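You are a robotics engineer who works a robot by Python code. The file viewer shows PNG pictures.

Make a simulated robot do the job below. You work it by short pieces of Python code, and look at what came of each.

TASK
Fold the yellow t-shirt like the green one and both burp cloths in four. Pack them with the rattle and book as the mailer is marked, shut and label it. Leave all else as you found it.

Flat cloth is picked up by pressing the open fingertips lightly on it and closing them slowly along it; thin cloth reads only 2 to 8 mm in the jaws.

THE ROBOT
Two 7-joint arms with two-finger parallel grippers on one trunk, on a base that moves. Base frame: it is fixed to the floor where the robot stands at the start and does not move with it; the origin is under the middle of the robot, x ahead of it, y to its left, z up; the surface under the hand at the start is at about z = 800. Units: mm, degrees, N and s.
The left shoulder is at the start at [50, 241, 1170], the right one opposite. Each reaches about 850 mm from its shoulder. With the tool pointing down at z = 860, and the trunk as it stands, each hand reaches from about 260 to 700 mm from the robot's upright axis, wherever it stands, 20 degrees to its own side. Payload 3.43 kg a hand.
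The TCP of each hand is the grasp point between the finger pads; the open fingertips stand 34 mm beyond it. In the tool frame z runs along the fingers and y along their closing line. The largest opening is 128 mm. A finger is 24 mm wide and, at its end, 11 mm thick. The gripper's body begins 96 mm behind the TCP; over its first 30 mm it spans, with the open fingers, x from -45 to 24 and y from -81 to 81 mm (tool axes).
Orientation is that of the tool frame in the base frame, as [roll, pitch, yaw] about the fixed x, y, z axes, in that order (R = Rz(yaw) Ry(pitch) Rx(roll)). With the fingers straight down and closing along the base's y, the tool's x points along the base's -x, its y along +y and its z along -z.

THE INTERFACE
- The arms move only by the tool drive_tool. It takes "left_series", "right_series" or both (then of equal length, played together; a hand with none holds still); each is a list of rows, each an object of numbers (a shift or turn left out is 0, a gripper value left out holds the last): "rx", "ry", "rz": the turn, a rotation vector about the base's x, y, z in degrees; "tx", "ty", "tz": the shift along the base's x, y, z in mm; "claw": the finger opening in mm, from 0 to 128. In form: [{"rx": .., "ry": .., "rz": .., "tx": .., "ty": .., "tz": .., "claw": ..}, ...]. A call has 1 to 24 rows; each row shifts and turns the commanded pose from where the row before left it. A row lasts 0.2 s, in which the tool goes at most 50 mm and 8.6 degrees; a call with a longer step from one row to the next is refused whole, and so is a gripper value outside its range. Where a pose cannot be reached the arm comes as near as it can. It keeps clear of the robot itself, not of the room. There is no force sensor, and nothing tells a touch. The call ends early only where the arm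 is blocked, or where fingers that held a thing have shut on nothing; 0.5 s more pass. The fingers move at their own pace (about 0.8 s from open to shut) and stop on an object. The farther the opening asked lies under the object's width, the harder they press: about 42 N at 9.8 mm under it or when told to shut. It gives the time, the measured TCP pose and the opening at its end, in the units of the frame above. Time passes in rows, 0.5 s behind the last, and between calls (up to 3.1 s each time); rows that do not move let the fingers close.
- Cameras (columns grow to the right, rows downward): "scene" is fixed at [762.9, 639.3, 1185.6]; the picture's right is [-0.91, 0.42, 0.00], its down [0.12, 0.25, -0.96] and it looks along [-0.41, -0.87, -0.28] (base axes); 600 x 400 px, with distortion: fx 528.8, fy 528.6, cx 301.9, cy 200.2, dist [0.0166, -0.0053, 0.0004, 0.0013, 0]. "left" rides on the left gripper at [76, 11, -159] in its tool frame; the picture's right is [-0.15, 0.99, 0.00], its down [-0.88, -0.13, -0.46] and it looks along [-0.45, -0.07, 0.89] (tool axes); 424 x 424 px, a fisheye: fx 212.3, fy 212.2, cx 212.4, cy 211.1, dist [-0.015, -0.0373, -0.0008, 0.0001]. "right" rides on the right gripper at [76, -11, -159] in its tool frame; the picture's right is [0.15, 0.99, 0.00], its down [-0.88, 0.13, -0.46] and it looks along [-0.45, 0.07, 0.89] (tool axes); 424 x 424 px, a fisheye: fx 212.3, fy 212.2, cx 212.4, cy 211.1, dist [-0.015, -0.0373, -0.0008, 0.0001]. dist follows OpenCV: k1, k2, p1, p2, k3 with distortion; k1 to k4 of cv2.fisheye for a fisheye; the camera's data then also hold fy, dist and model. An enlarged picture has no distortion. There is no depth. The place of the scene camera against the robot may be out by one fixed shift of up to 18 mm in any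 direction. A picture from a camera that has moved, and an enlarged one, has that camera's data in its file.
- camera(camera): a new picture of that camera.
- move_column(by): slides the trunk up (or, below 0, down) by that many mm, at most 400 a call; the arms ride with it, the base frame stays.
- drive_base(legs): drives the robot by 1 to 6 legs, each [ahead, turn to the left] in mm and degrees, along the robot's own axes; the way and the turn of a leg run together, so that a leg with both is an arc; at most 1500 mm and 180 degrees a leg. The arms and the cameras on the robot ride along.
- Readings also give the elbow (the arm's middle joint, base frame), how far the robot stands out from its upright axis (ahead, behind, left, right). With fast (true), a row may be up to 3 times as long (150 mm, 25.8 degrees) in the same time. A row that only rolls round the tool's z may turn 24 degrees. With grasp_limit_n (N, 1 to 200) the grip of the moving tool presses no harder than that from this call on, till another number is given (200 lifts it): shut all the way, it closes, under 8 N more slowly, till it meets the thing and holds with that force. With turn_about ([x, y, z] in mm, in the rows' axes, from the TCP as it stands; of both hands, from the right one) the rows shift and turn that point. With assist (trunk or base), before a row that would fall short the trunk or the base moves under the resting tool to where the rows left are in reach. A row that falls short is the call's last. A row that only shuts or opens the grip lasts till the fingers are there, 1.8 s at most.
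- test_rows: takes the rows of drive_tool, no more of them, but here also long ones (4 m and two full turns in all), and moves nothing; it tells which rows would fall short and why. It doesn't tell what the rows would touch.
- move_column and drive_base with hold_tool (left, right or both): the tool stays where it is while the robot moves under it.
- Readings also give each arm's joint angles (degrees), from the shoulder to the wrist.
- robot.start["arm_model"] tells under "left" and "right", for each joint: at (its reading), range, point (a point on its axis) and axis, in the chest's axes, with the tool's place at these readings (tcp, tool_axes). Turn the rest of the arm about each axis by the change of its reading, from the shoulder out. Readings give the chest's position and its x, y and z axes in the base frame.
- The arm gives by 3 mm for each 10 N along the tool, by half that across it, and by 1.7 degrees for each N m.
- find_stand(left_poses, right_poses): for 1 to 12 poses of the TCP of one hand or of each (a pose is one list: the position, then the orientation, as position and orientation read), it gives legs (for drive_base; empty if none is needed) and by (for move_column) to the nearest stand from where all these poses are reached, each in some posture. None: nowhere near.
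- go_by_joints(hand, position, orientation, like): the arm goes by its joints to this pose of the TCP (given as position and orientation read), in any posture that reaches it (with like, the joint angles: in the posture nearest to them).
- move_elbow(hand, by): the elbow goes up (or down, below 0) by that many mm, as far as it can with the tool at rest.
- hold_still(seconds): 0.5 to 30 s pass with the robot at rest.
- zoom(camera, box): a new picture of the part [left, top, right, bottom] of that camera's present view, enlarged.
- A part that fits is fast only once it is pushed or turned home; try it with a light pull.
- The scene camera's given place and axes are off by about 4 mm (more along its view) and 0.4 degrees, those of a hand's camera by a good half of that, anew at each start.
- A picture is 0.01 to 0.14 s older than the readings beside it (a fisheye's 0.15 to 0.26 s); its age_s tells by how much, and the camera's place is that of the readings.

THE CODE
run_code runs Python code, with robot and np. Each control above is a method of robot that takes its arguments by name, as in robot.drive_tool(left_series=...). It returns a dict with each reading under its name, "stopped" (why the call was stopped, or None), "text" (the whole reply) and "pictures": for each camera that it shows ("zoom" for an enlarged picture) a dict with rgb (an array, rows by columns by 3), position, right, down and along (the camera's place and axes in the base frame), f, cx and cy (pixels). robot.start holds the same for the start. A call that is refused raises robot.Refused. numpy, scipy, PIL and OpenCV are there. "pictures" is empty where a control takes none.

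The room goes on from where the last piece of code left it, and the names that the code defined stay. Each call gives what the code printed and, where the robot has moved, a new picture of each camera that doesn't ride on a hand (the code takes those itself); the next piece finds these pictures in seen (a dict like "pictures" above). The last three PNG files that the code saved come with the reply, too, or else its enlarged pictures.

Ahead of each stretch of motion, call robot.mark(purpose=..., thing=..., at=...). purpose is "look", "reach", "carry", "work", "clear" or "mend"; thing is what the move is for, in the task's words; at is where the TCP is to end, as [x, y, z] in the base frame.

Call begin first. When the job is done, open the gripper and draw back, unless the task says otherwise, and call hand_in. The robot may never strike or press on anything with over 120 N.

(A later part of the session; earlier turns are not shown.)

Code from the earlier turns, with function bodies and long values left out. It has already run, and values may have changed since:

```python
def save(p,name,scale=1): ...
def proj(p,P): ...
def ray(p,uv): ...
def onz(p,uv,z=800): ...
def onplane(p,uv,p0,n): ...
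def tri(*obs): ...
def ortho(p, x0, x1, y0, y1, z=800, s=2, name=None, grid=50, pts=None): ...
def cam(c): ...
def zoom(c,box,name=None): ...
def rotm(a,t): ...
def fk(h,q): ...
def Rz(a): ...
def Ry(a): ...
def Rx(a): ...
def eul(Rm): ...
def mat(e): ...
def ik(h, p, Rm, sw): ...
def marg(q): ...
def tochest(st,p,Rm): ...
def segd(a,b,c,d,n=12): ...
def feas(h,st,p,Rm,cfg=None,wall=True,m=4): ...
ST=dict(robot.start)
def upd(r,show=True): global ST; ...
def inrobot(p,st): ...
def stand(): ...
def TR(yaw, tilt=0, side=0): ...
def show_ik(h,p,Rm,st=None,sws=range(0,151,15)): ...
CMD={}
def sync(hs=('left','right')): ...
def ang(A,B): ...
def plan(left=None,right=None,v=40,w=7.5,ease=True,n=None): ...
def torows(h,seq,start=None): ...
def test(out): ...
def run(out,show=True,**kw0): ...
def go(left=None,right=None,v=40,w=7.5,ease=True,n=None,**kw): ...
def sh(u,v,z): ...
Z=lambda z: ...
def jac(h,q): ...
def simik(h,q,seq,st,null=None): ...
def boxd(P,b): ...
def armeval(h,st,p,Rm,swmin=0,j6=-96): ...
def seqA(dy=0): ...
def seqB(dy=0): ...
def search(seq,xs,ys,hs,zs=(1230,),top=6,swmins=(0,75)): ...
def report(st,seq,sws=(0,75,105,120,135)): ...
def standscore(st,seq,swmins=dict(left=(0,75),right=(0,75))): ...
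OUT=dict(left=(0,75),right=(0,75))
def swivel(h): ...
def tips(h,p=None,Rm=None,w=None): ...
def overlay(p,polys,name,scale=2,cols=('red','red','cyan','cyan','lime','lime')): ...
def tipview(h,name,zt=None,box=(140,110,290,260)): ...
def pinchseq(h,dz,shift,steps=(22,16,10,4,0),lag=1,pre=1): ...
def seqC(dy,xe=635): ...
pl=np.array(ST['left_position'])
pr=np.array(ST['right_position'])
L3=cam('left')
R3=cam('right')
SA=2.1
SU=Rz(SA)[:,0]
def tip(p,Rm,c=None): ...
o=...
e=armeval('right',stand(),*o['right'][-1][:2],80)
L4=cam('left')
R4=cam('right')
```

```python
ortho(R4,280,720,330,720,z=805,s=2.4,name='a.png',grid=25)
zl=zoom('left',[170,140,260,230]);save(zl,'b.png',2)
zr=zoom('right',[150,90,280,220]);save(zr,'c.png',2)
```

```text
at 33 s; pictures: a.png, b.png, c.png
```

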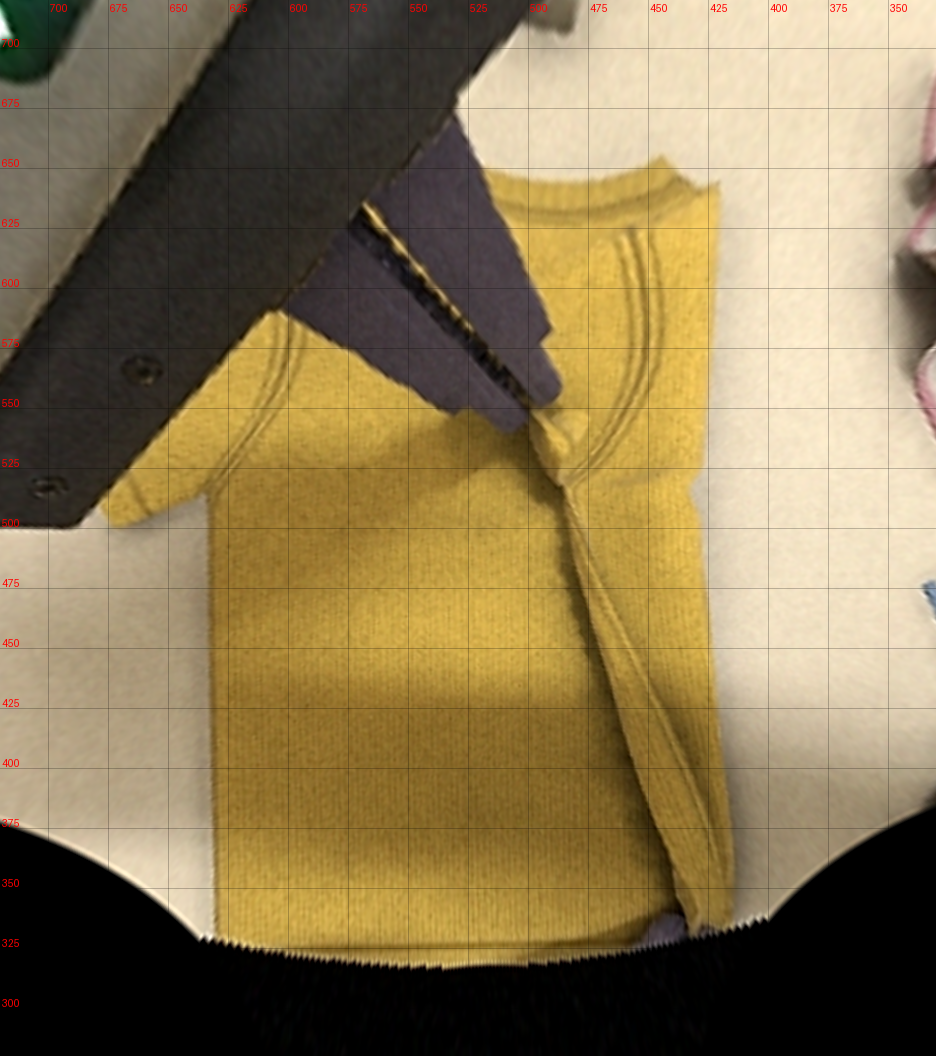

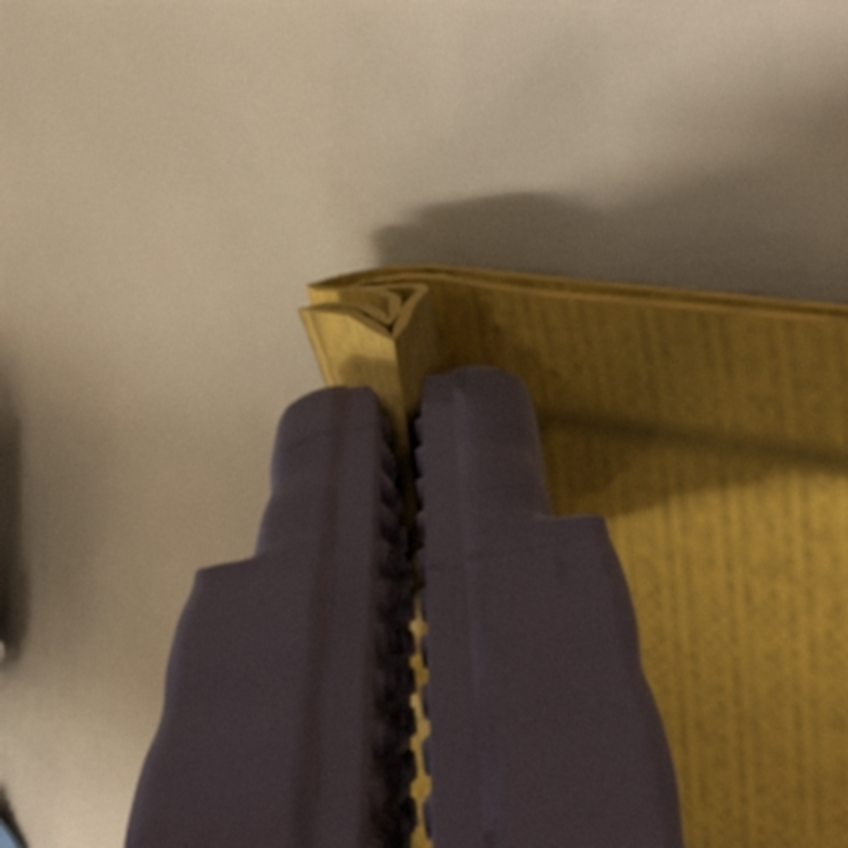

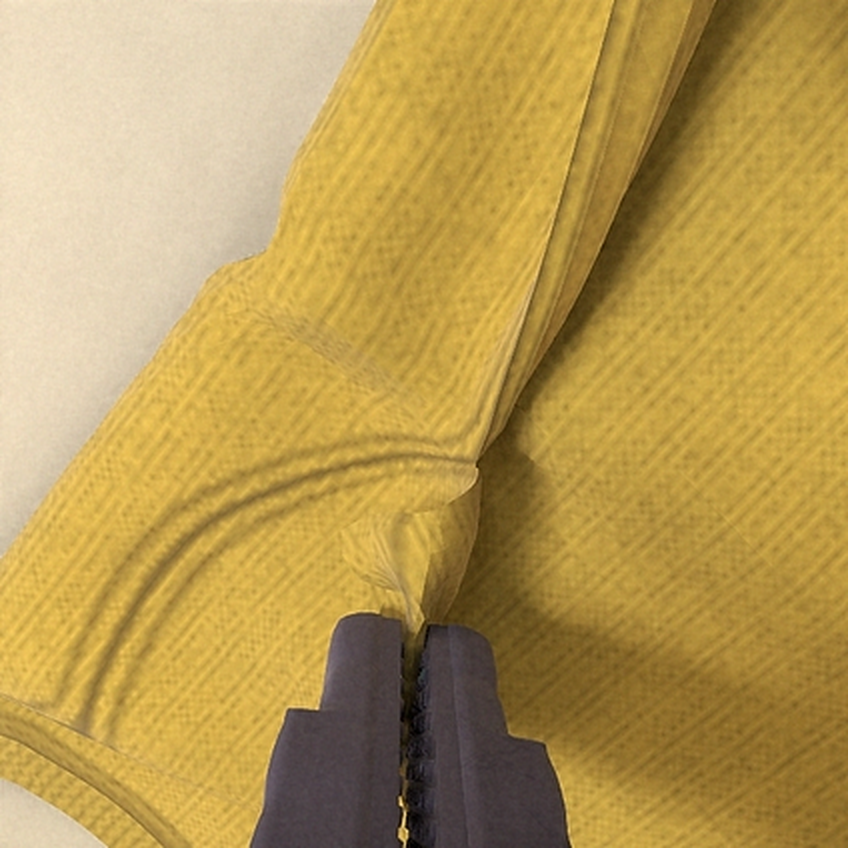

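```python
robot.mark(purpose='clear',thing='yellow t-shirt',at=(CMD['right'][0]+[0,15,35]).round().tolist())
def relseq(h,w,shift,lift):
    p,Rm,c=CMD[h]
    return [(p+np.array(shift)*0.1,Rm,w),(p+np.array(shift)*0.5,Rm,w),(p+shift,Rm,w),(p+shift+np.array(lift)*.5,Rm,w),(p+shift+lift,Rm,w)]
Rl=CMD['left'][1];Rr=CMD['right'][1]
r=run({'left':relseq('left',30,-10*Rl[:,1],np.array([0,22,18.])),'right':relseq('right',36,-6*Rr[:,1],np.array([0,10,28.]))})
R5=cam('right');ortho(R5,280,720,330,720,z=805,s=2.4,name='a.png',grid=25)
zl=zoom('left',[160,110,280,230]);save(zl,'b.png',2)
zr=zoom('right',[150,90,280,220]);save(zr,'c.png',2)
```

```text
stopped: None t 34.8
L [334.7, 473.9, 867.6] [-140.1, -0.1, -177.8] w 30.1 E [41.0, 712.0, 1053.0] q [54, 8, -72, 76, 91, -77, 18]
R [544.8, 521.3, 888.3] [-160.0, 0.2, -148.1] w 36.2 E [460.0, 293.0, 1138.0] q [72, 20, -80, 64, 61, -102, 53]
base [-9.4, 312.5, 42.1] chest [-8.4, 311.4, 1228.5] out [610.0, 280.0, 330.0, 400.0]
left meas-cmd [-0.8 -0.3  0.1] 0.2
right meas-cmd [-0.   0.2  0.3] 0.2
at 35 s; pictures: scene, a.png, b.png, c.png
```

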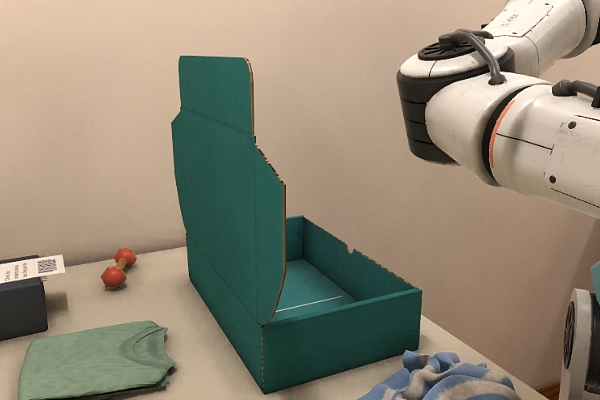

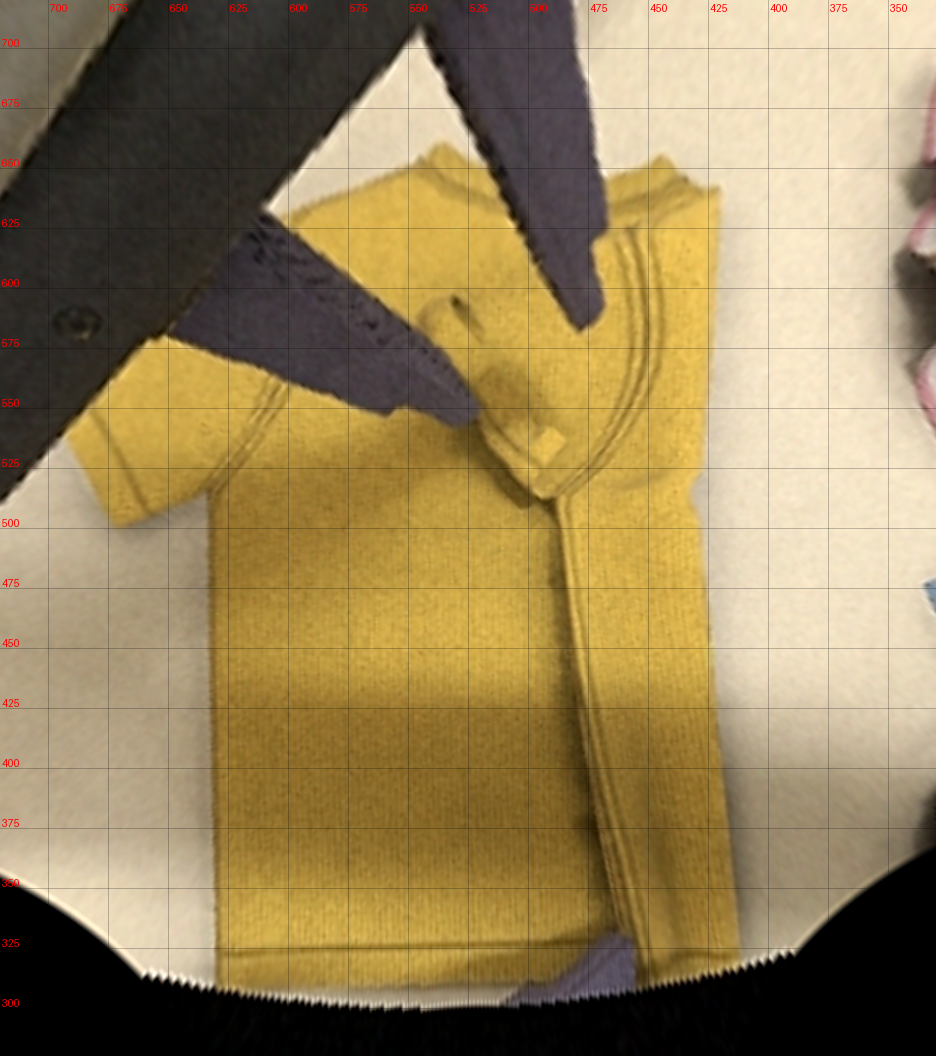

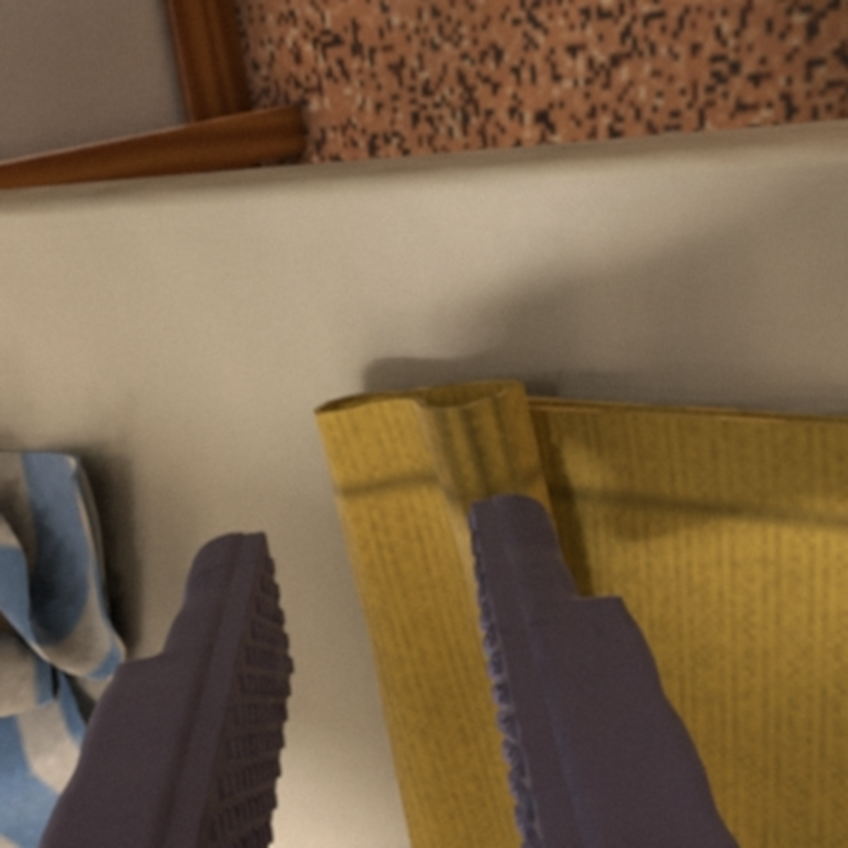

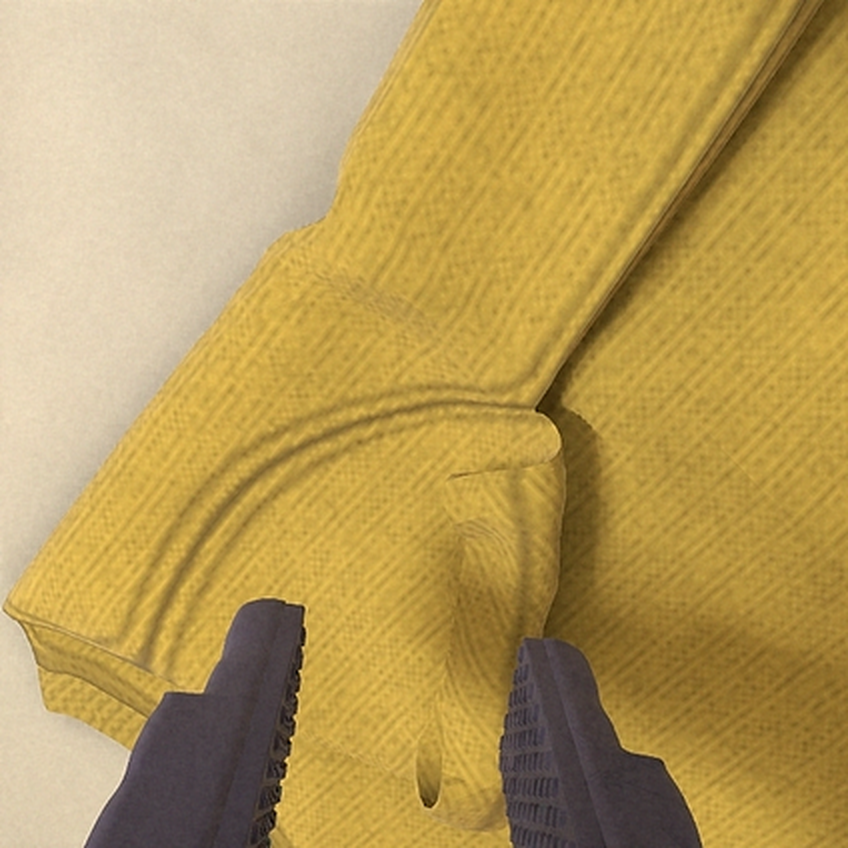

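```python
print('hem edge near',tri((zl,(415/2,399/2)),(R5,(0,0))) if False else '')
L5=cam('left')
print('hem curl on hem plane',onplane(zl,(415/2,399/2),sh(0,0,0),SU).round(),onplane(zl,(520/2,380/2),sh(0,0,0),SU).round(),onplane(zl,(317/2,408/2),sh(0,0,0),SU).round(),onplane(zl,(700/2,408/2),sh(0,0,0),SU).round())
def seqB2():
    return [(([332,612,836],TR(2)),([536,677,836],TR(33))),(([333,570,860],TR(2,0,8)),([538,578,925],TR(0,0,5))),(([334,540,850],TR(2,0,15)),([540,485,855],TR(-28,0,10))),(([334,490,845],TR(2,0,0)),([515,440,845],TR(-28,0,0)))]
search(seqB2(),range(-40,81,15),range(280,381,15),(38,42,46,50,54),swmins=OUT,top=8)
report(stand(),seqB2(),sws=(0,75))
```

```text
hem edge near 
hem curl on hem plane [317. 434. 804.] [316. 447. 790.] [317. 418. 813.] [315. 487. 801.]
((22, 'arms0'), (-10, 325, 50, 1230))
((22, 'arms0'), (-10, 340, 50, 1230))
((18, 'arms0'), (-25, 325, 50, 1230))
((15, 'arms0'), (-25, 355, 46, 1230))
((15, 'left0 frame sw75'), (-10, 340, 46, 1230))
((13, 'right2 lid sw75'), (5, 325, 46, 1230))
((12, 'right2 lid sw75'), (-10, 295, 54, 1230))
((12, 'right2 lid sw75'), (5, 340, 50, 1230))

0 l  | sw60 frame 41 m21 E[49, 714, 1065] | sw75 frame 19 m30 E[59, 734, 1105]
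0 r  | none | none
1 l  | sw70 frame 38 m19 E[84, 704, 1099] | sw75 frame 33 m22 E[88, 709, 1113]
1 r  | sw60 flap 58 m20 E[462, 270, 1117] | sw75 flap 61 m28 E[476, 263, 1154]
2 l  | sw80 frame 63 m17 E[114, 677, 1122] | sw80 frame 63 m17 E[114, 677, 1122]
2 r  | sw50 flap 66 m22 E[431, 167, 1032] | sw75 lid 30 m36 E[476, 152, 1106]
3 l  | sw60 frame 75 m18 E[90, 665, 1066] | sw75 frame 57 m19 E[105, 683, 1108]
3 r  | sw65 flap 46 m21 E[457, 145, 1070] | sw75 lid 33 m27 E[473, 143, 1102]
at 35 s; pictures: none, as the robot has not moved
```

```python
for s in [(-9,312,50,1230),(-2,320,50,1230)]:
    sq=seqB2();sq[0]=(sq[0][0],([528,672,836],TR(33)));print(s,standscore(s,sq,OUT))
robot.mark(purpose='work',thing='yellow t-shirt',at=[525,560,843])
o=plan(left=[tip([331,424,826],TR(2,0,-14),22),tip([331,424,808],TR(2,0,-4),22),tip([331,495,807],TR(2),22),tip([332,530,835],TR(2),22)],
       right=[tip([572,478,835],TR(32,0,-6),22),tip([571,480,808.5],TR(32),22),tip([531,545,808],TR(32),22),tip([526,580,840],TR(33),22)],v=[35,25,26,35],w=8)
assert test(o)
r=run(o)
R6=cam('right');ortho(R6,280,720,330,760,z=805,s=2.4,name='a.png',grid=25)
L6=cam('left');ortho(L6,280,560,330,700,z=805,s=2.4,name='b.png',grid=25)
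```

```text
(-9, 312, 50, 1230) (18, 'right2 lid sw75')
(-2, 320, 50, 1230) (13, 'right2 lid sw75')
10 rows: every row is in reach
stopped: None t 37.3
L [331.6, 529.8, 869.3] [-179.6, 0.0, -177.9] w 22.1 E [91.0, 711.0, 1125.0] q [71, 1, -90, 84, 71, -87, 43]
R [526.1, 580.3, 873.9] [-179.9, -0.3, -147.1] w 22.1 E [457.0, 289.0, 1126.0] q [69, 20, -73, 61, 68, -89, 47]
base [-9.4, 312.5, 42.1] chest [-8.4, 311.3, 1228.2] out [630.0, 280.0, 300.0, 400.0]
left meas-cmd [-0.4 -0.2  0.3] 0.4
right meas-cmd [ 0.1  0.3 -0.1] 0.3
at 37 s; pictures: scene, a.png, b.png
```

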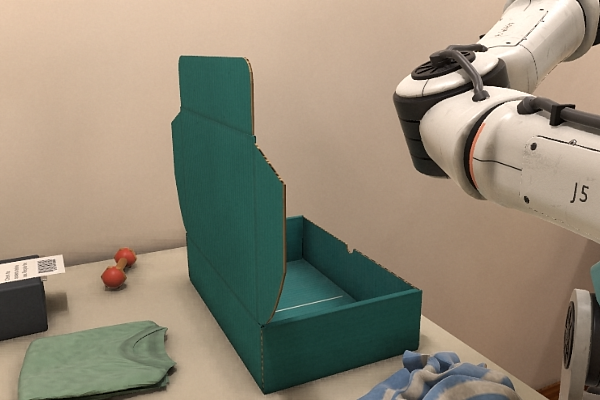

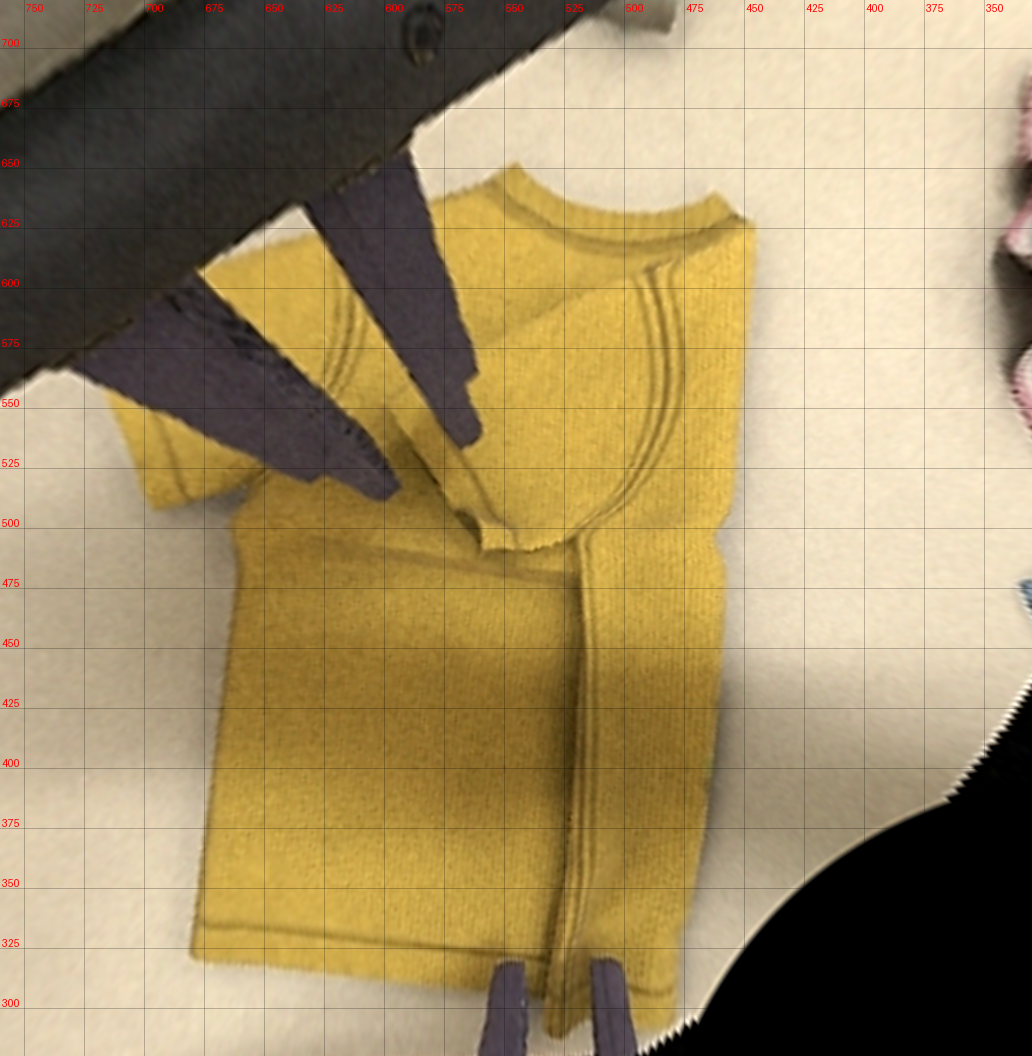

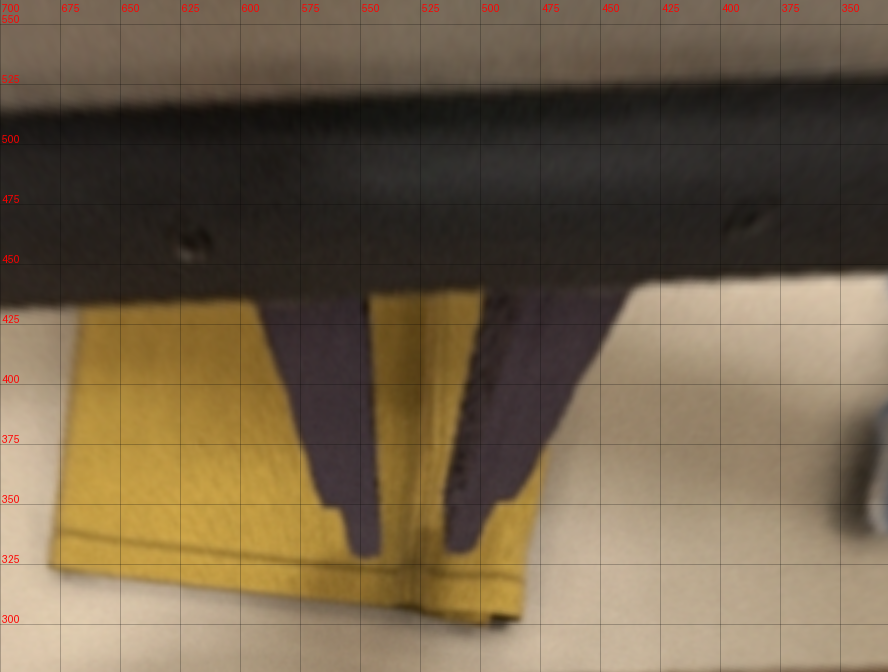

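```python
zl=zoom('left',[150,110,280,240]);save(zl,'a.png',2)
save(R6,'b.png',2)
zr=zoom('right',[120,50,300,230]);save(zr,'c.png',2)
```

```text
at 37 s; pictures: a.png, b.png, c.png
```

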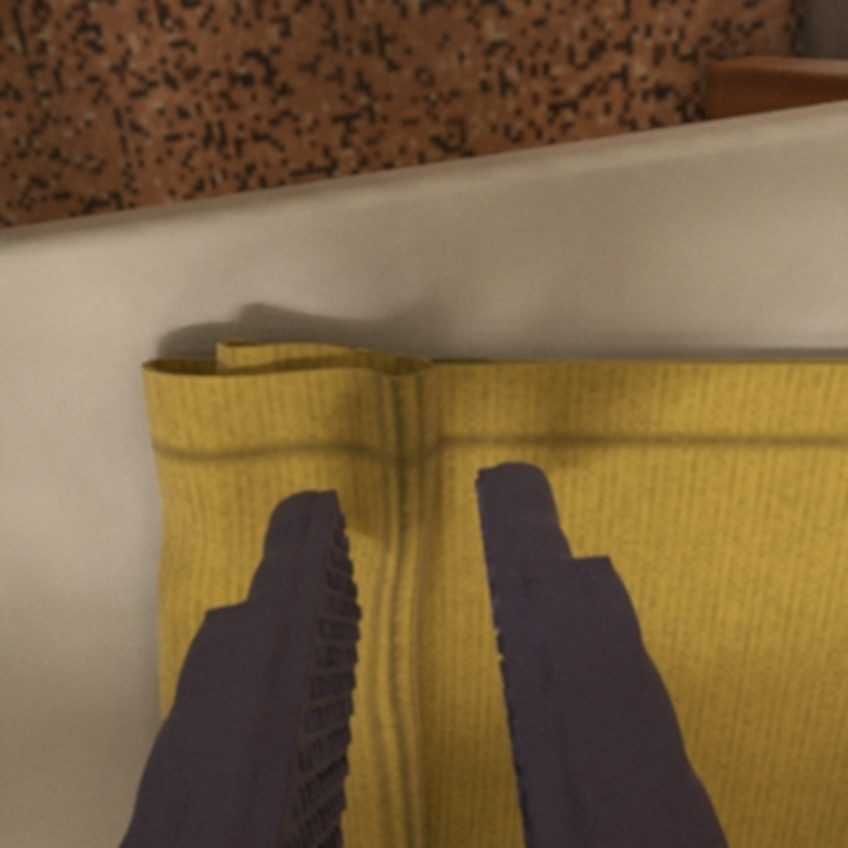

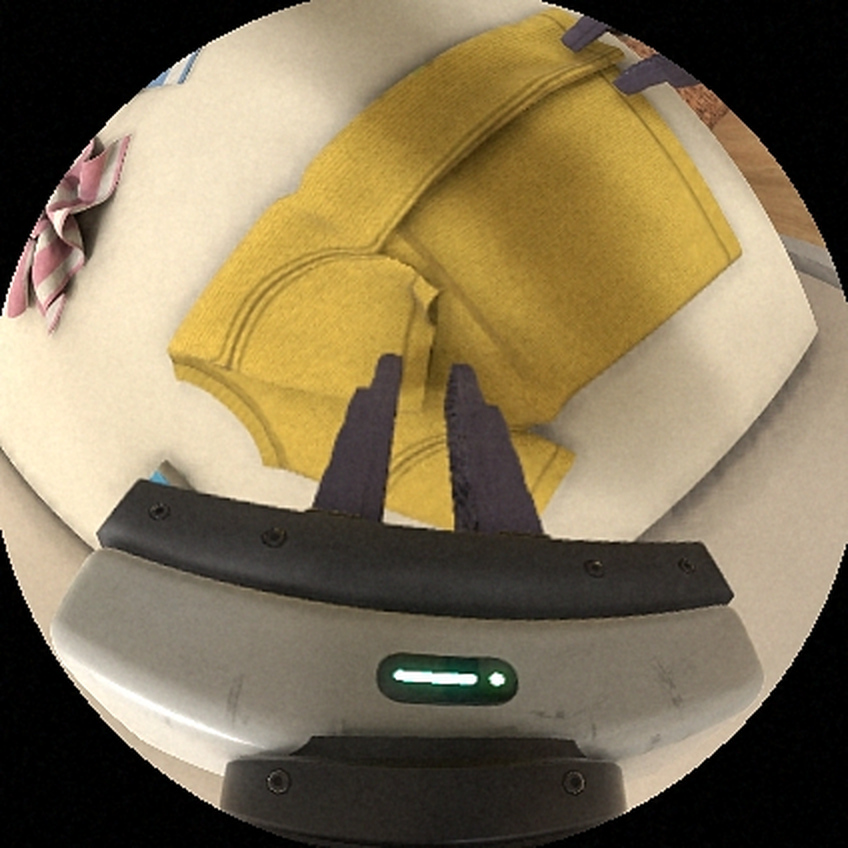

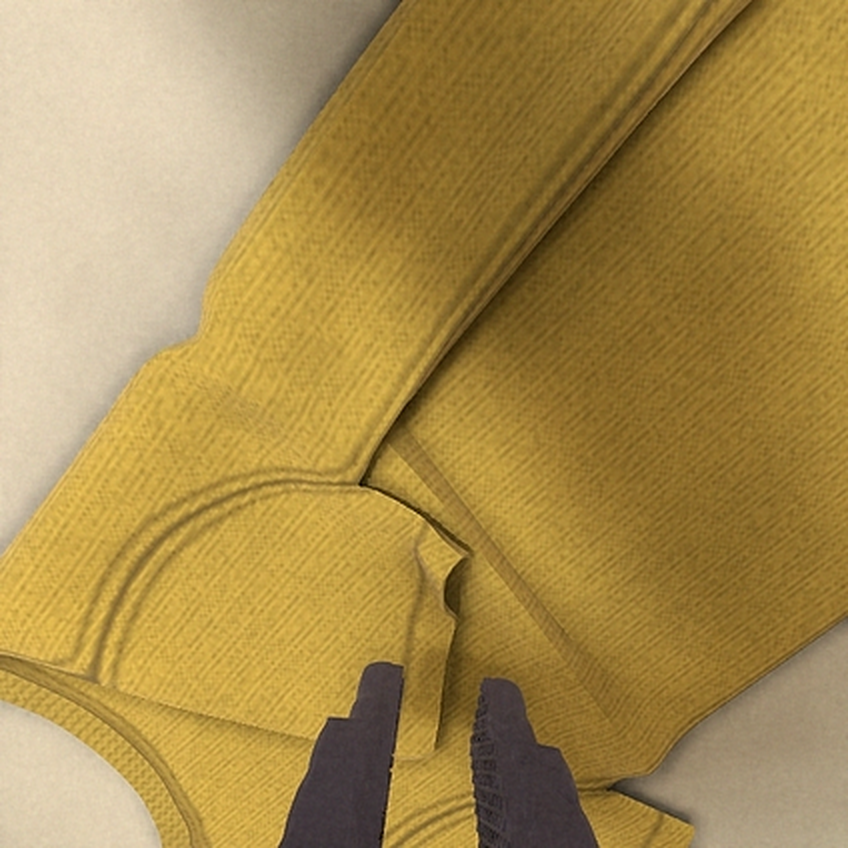

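```python
P=lambda p,uv,z=804,s=2: onz(p,np.array(uv)/s-(s-1)/(2*s),z).round(1)
for nm,uv in dict(hemL=(741,256),side=(600,372),cufflo=(574,455),cuffmid=(543,520),neckR=(177,381),neckL=(268,467),foldtop=(168,354),foldmid=(298,195),foldlow=(420,75),armpR=(376,249)).items(): print(nm,P(R6,uv))
def seqB3():
    return [(([343,662,836],TR(-6)),([538,690,836],TR(20))),(([340,625,860],TR(-6,0,8)),([538,598,915],TR(-6,0,5))),(([337,592,850],TR(-6,0,15)),([520,505,855],TR(-32,0,10)))]
search(seqB3(),range(-40,81,10),range(290,381,10),(44,48,52,56),swmins=OUT,top=10)
```

```text
hemL [323.  682.3 804. ]
side [459.4 663.6 804. ]
cufflo [508.8 696.2 804. ]
cuffmid [558.8 722.4 804. ]
neckR [641.3 462.6 804. ]
neckL [651.8 548.5 804. ]
foldtop [628.9 447.5 804. ]
foldmid [497.9 464.3 804. ]
foldlow [401.9 467.4 804. ]
armpR [495.4 518.4 804. ]
((32, 'right2 flap sw75'), (-20, 350, 52, 1230))
((32, 'left0 frame sw75'), (-20, 360, 52, 1230))
((30, 'arms0'), (-30, 330, 52, 1230))
((30, 'arms0'), (-30, 340, 52, 1230))
((29, 'arms0'), (-30, 350, 52, 1230))
((29, 'right2 flap sw75'), (-20, 340, 52, 1230))
((27, 'right2 flap sw75'), (-20, 330, 52, 1230))
((25, 'arms0'), (-40, 360, 48, 1230))
((25, 'left0 frame sw75'), (-20, 370, 52, 1230))
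((23, 'left0 frame sw75'), (-40, 370, 48, 1230))
at 37 s; pictures: none, as the robot has not moved
```

```python
def after(leg,st=None):
    st=st or stand();a,t=leg;h=st[2]+t/2;k=np.sinc(np.radians(t)/2/np.pi)
    return (st[0]+a*k*np.cos(np.radians(h)),st[1]+a*k*np.sin(np.radians(h)),st[2]+t,st[3])
def seqB3():
    return [(([343,662,836],TR(-7)),([541,694,836],TR(28))),(([340,625,860],TR(-7,0,8)),([535,598,915],TR(-6,0,5))),(([337,592,850],TR(-7,0,15)),([520,505,855],TR(-38,0,10)))]
for a in (10,20,30,40):
    for t in (6,8,10,12):
        s=after((a,t));print(a,t,np.round(s[:3]),standscore(s,seqB3(),OUT))
```

```text
10 6 [ -1. 318.  48.] (-999, 'right0 reach')
10 8 [ -1. 319.  50.] (-999, 'right0 reach')
10 10 [ -2. 319.  52.] (7, 'right2 flap sw75')
10 12 [ -2. 319.  54.] (5, 'right2 flap sw75')
20 6 [  6. 325.  48.] (-999, 'right0 reach')
20 8 [  5. 326.  50.] (4, 'right2 flap sw75')
20 10 [  5. 326.  52.] (2, 'right2 flap sw75')
20 12 [  5. 326.  54.] (0, 'right2 flap sw75')
30 6 [ 13. 333.  48.] (1, 'right2 flap sw75')
30 8 [ 12. 333.  50.] (-1, 'right2 flap sw75')
30 10 [ 12. 333.  52.] (-3, 'right2 flap sw75')
30 12 [ 12. 334.  54.] (-5, 'right2 flap sw75')
40 6 [ 20. 340.  48.] (-5, 'right2 flap sw75')
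40 8 [ 19. 340.  50.] (-7, 'right2 flap sw75')
40 10 [ 19. 341.  52.] (-8, 'right2 flap sw75')
40 12 [ 18. 341.  54.] (-9, 'right2 flap sw75')
at 37 s; pictures: none, as the robot has not moved
```

```python
robot.mark(purpose='reach',thing='yellow t-shirt',at=[545,694,836])
r=upd(robot.drive_base(legs=[[14,10.5]]))
for h in CMD: CMD[h][0]=np.array(ST[h+'_position'],float);CMD[h][1]=mat(ST[h+'_orientation'])
R7=cam('right');ortho(R7,280,720,400,800,z=804,s=2.4,name='a.png',grid=25)
L7=cam('left');ortho(L7,270,480,440,760,z=804,s=3,name='b.png',grid=25)
report(stand(),[(([343,662,836],TR(-7)),([544,694,836],TR(28))),(([330,592,850],TR(-7,0,15)),([528,512,855],TR(-40,0,0)))],sws=(0,70,80))
```

```text
stopped: None t 38.6
L [295.8, 598.0, 868.9] [-179.7, -0.1, -167.4] w 22.1 E [27.0, 733.0, 1125.0] q [70, 1, -90, 84, 71, -87, 43]
R [477.7, 683.3, 873.9] [-180.0, -0.2, -136.2] w 22.1 E [463.0, 384.0, 1126.0] q [69, 20, -73, 61, 68, -88, 47]
base [-0.3, 325.4, 52.8] chest [0.8, 322.0, 1228.2] out [620.0, 280.0, 300.0, 400.0]
0 l  | sw45 frame 84 m14 E[43, 669, 1058] | sw70 frame 51 m18 E[47, 703, 1105] | sw80 frame 43 m18 E[51, 711, 1126]
0 r  | sw10 wall 76 m23 E[386, 438, 1086] | sw70 wall 76 m30 E[434, 419, 1127] | sw80 wall 76 m30 E[438, 420, 1138]
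1 l  | sw70 frame 67 m13 E[62, 680, 1095] | sw70 frame 67 m13 E[62, 680, 1095] | sw80 frame 57 m13 E[70, 688, 1123]
1 r  | sw65 flap 11 m20 E[492, 214, 1074] | sw70 flap 3 m23 E[501, 213, 1090] | sw80 flap 5 m30 E[515, 213, 1123]
at 39 s; pictures: scene, a.png, b.png
```

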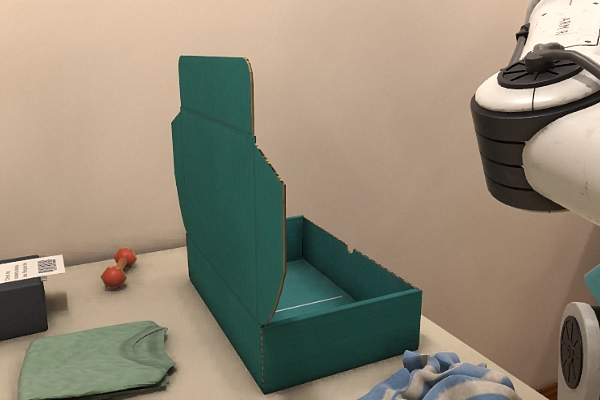

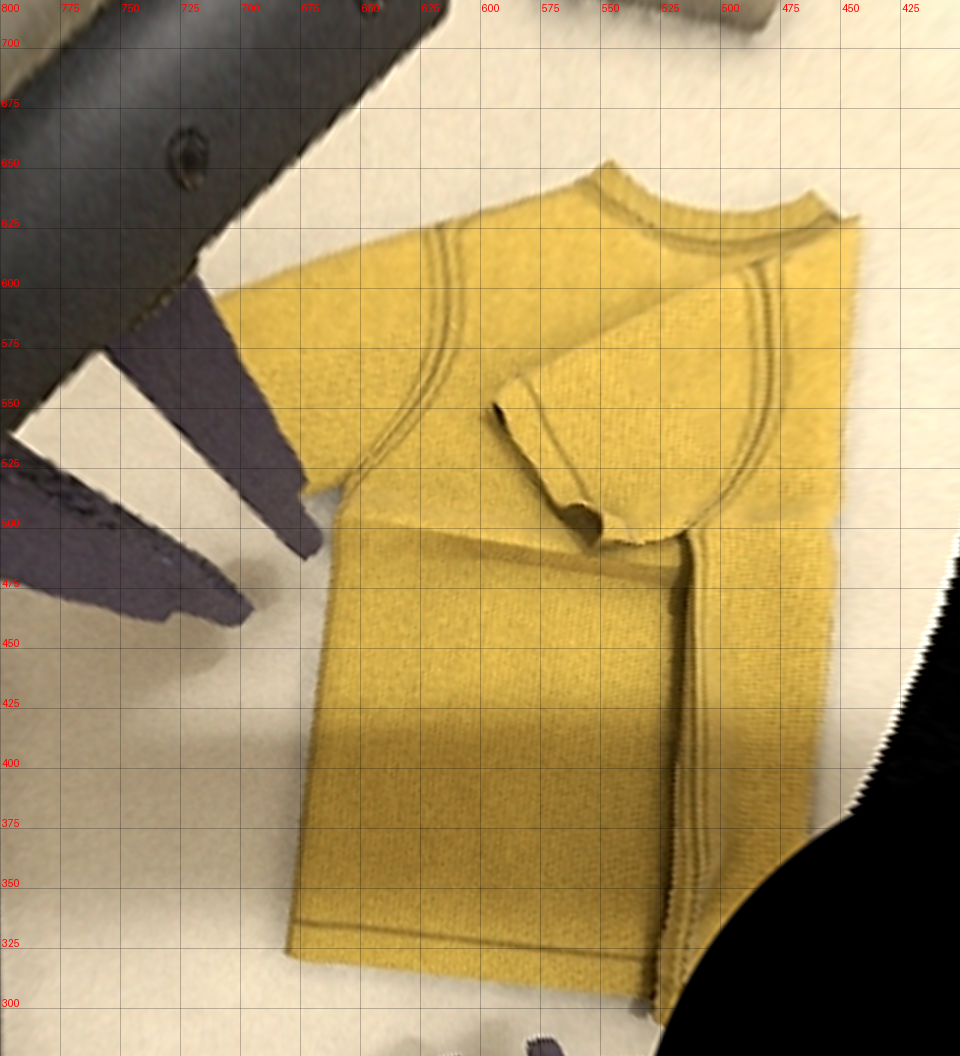

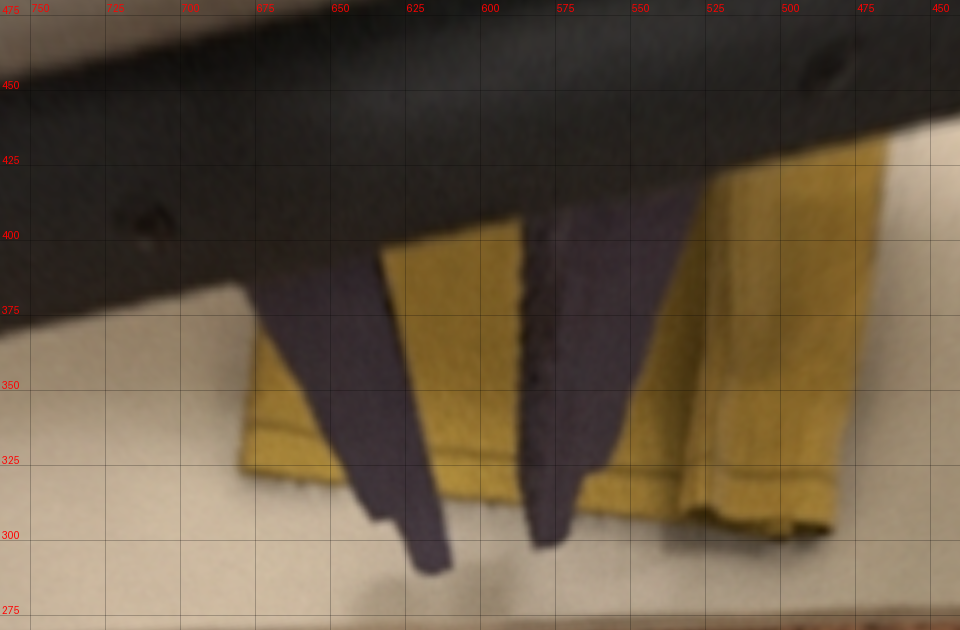

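```python
SA=-7.7;SU=Rz(SA)[:,0];SV=Rz(SA)[:,1];HL=np.array([323,680.5,0])
gL=HL+21*SU-20*SV; nR=np.array([.463,-.886,0]); gR=np.array([536,710,0])+19*nR
r=go(left=[(gL+Z(850),TR(SA),26)],right=[(gR+Z(850),TR(28),26)],v=32)
zl=tipview('left','a.png',802.4);zr=tipview('right','b.png',802.4)
```

```text
4 rows: every row is in reach
stopped: None t 40.0
L [341.5, 657.8, 850.8] [-179.9, 0.1, 172.5] w 26.2 E [49.0, 714.9, 1131.0] q [72, -4, -90, 62, 73, -83, 7]
R [545.0, 693.2, 850.1] [179.8, -0.2, -152.0] w 25.9 E [441.0, 415.0, 1132.0] q [70, 13, -70, 35, 67, -83, 45]
base [-0.3, 325.4, 52.8] chest [1.0, 321.8, 1228.2] out [670.0, 280.0, 300.0, 360.0]
left meas-cmd [ 0.4 -0.1  0.8] 0.2
right meas-cmd [0.2 0.  0.1] 0.3
at 40 s; pictures: scene, a.png, b.png
```

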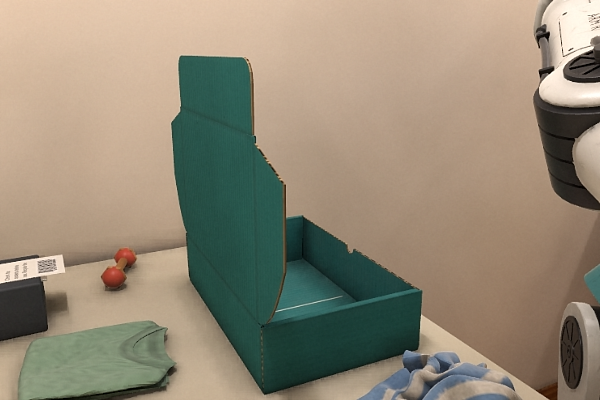

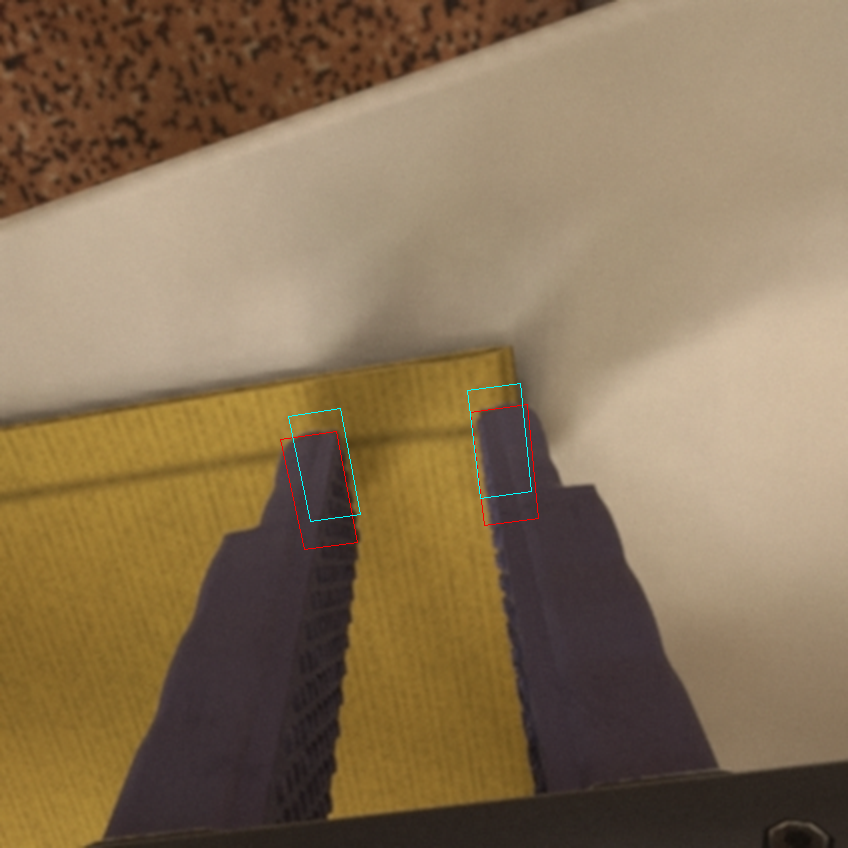

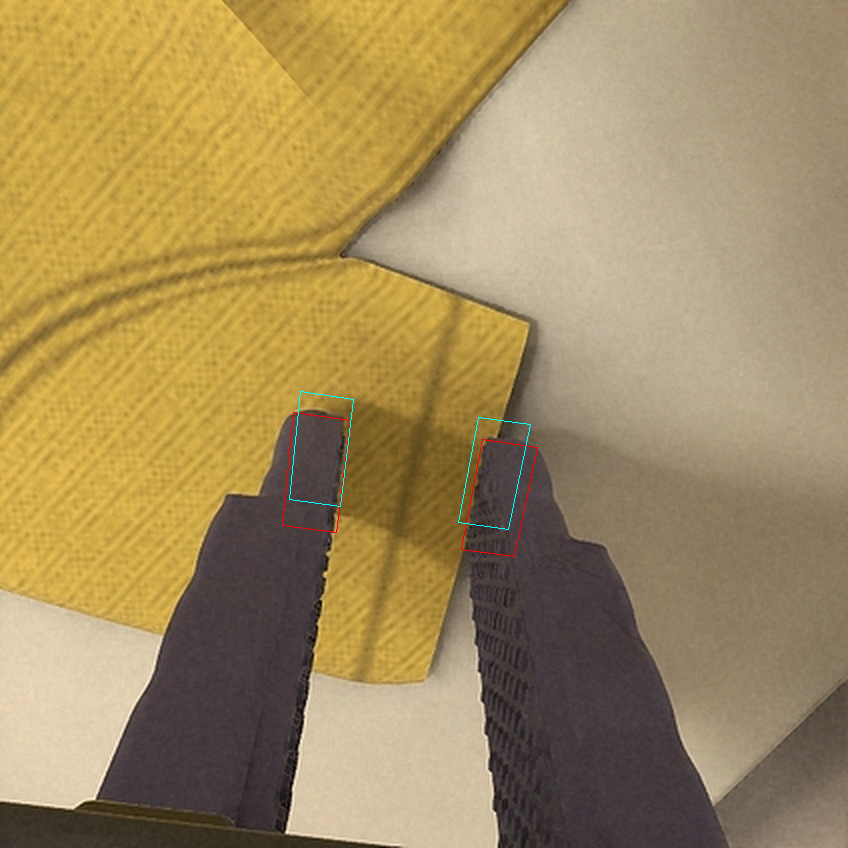

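```python
def pinch(spec,z=833.8,steps=(19,12,5,0),n0=2):
    # spec: hand -> (xy offset at touch-down, shift while closing)
    o={}
    for h,(off,shift) in spec.items():
        p,Rm,c=CMD[h];zz=z[h] if isinstance(z,dict) else z
        q=p+np.array(off,float);q[2]=zz
        seq=[(p+(q-p)*f,Rm,c) for f in ([0.7,1.0] if n0==2 else np.linspace(0,1,n0+1)[1:])]
        n=len(steps)
        for i in range(n+2):
            f=np.clip(i/(n-1),0,1);seq.append((q+np.array(shift,float)*f,Rm,steps[min(i,n-1)]))
        o[h]=seq
    return run(o)
robot.mark(purpose='work',thing='yellow t-shirt',at=[530,515,860])
r=pinch({'left':(3*SV,-9*SV),'right':(2.5*nR,9*nR)})
M0=np.array([315.6,627.5,0]);m=lambda u,d,z:M0+u*SU+d*SV+Z(z)
o=plan(left=[tip(m(13,21,811),TR(SA)),tip(m(11,10,821),TR(SA,0,3)),tip(m(11,0,825),TR(SA,0,7)),tip(m(12,-11,823),TR(SA,0,12)),tip(m(13,-20,816),TR(SA,0,16))],
       right=[tip(m(228,80,826),TR(24)),tip(m(229,48,871),TR(10)),tip(m(229,0,886),TR(-8,3,3)),tip(m(229,-48,868),TR(-27,7,6)),tip(m(229,-77,826),TR(-43,10,8))],v=26,w=7)
print([round(armeval('right',stand(),p,Rm,75)['cl']) for p,Rm,c in o['right']])
print([round(armeval('left',stand(),p,Rm,75)['cl']) for p,Rm,c in o['left']])
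if min(ST['left_width'],ST['right_width'])>2 and test(o):
    r=run(o)
R8=cam('right');ortho(R8,280,720,400,750,z=805,s=2.4,name='a.png',grid=25)
zl=zoom('left',[160,130,270,240]);save(zl,'b.png',2);save(R8,'c.png',2)
```

```text
stopped: None t 43.2
L [340.9, 653.4, 836.4] [179.7, 0.2, 172.5] w 2.6 E [50.0, 711.0, 1123.0] q [70, -4, -91, 62, 72, -81, 8]
R [550.0, 684.1, 836.7] [179.6, 0.2, -151.7] w 3.2 E [445.0, 406.0, 1123.0] q [69, 15, -70, 37, 67, -81, 44]
base [-0.2, 325.4, 52.8] chest [0.4, 321.6, 1228.2] out [670.0, 280.0, 300.0, 370.0]
left meas-cmd [0.6 1.5 2.6] 0.4
right meas-cmd [-0.1  1.1  2.9] 0.5
[90, 98, 112, 90, 66, 46, 30, 18, 9, 5, 2, 2]
[46, 44, 44, 44, 44, 45, 47, 49, 51, 54, 58, 60]
12 rows: every row is in reach
stopped: None t 46.0
L [324.8, 596.2, 849.2] [164.3, 0.0, 172.5] w 2.2 E [69.0, 694.0, 1134.0] q [72, -9, -100, 77, 60, -88, 31]
R [525.0, 520.8, 859.1] [171.9, 9.9, 137.2] w 3.2 E [507.0, 225.0, 1102.0] q [53, 48, -66, 101, 53, -92, 142]
base [-0.2, 325.4, 52.8] chest [1.1, 321.8, 1228.8] out [530.0, 280.0, 300.0, 530.0]
left meas-cmd [ 0.3 -0.5  0.5] 0.4
right meas-cmd [ 0.3 -0.2 -0.1] 0.3
at 46 s; pictures: scene, a.png, b.png, c.png
```

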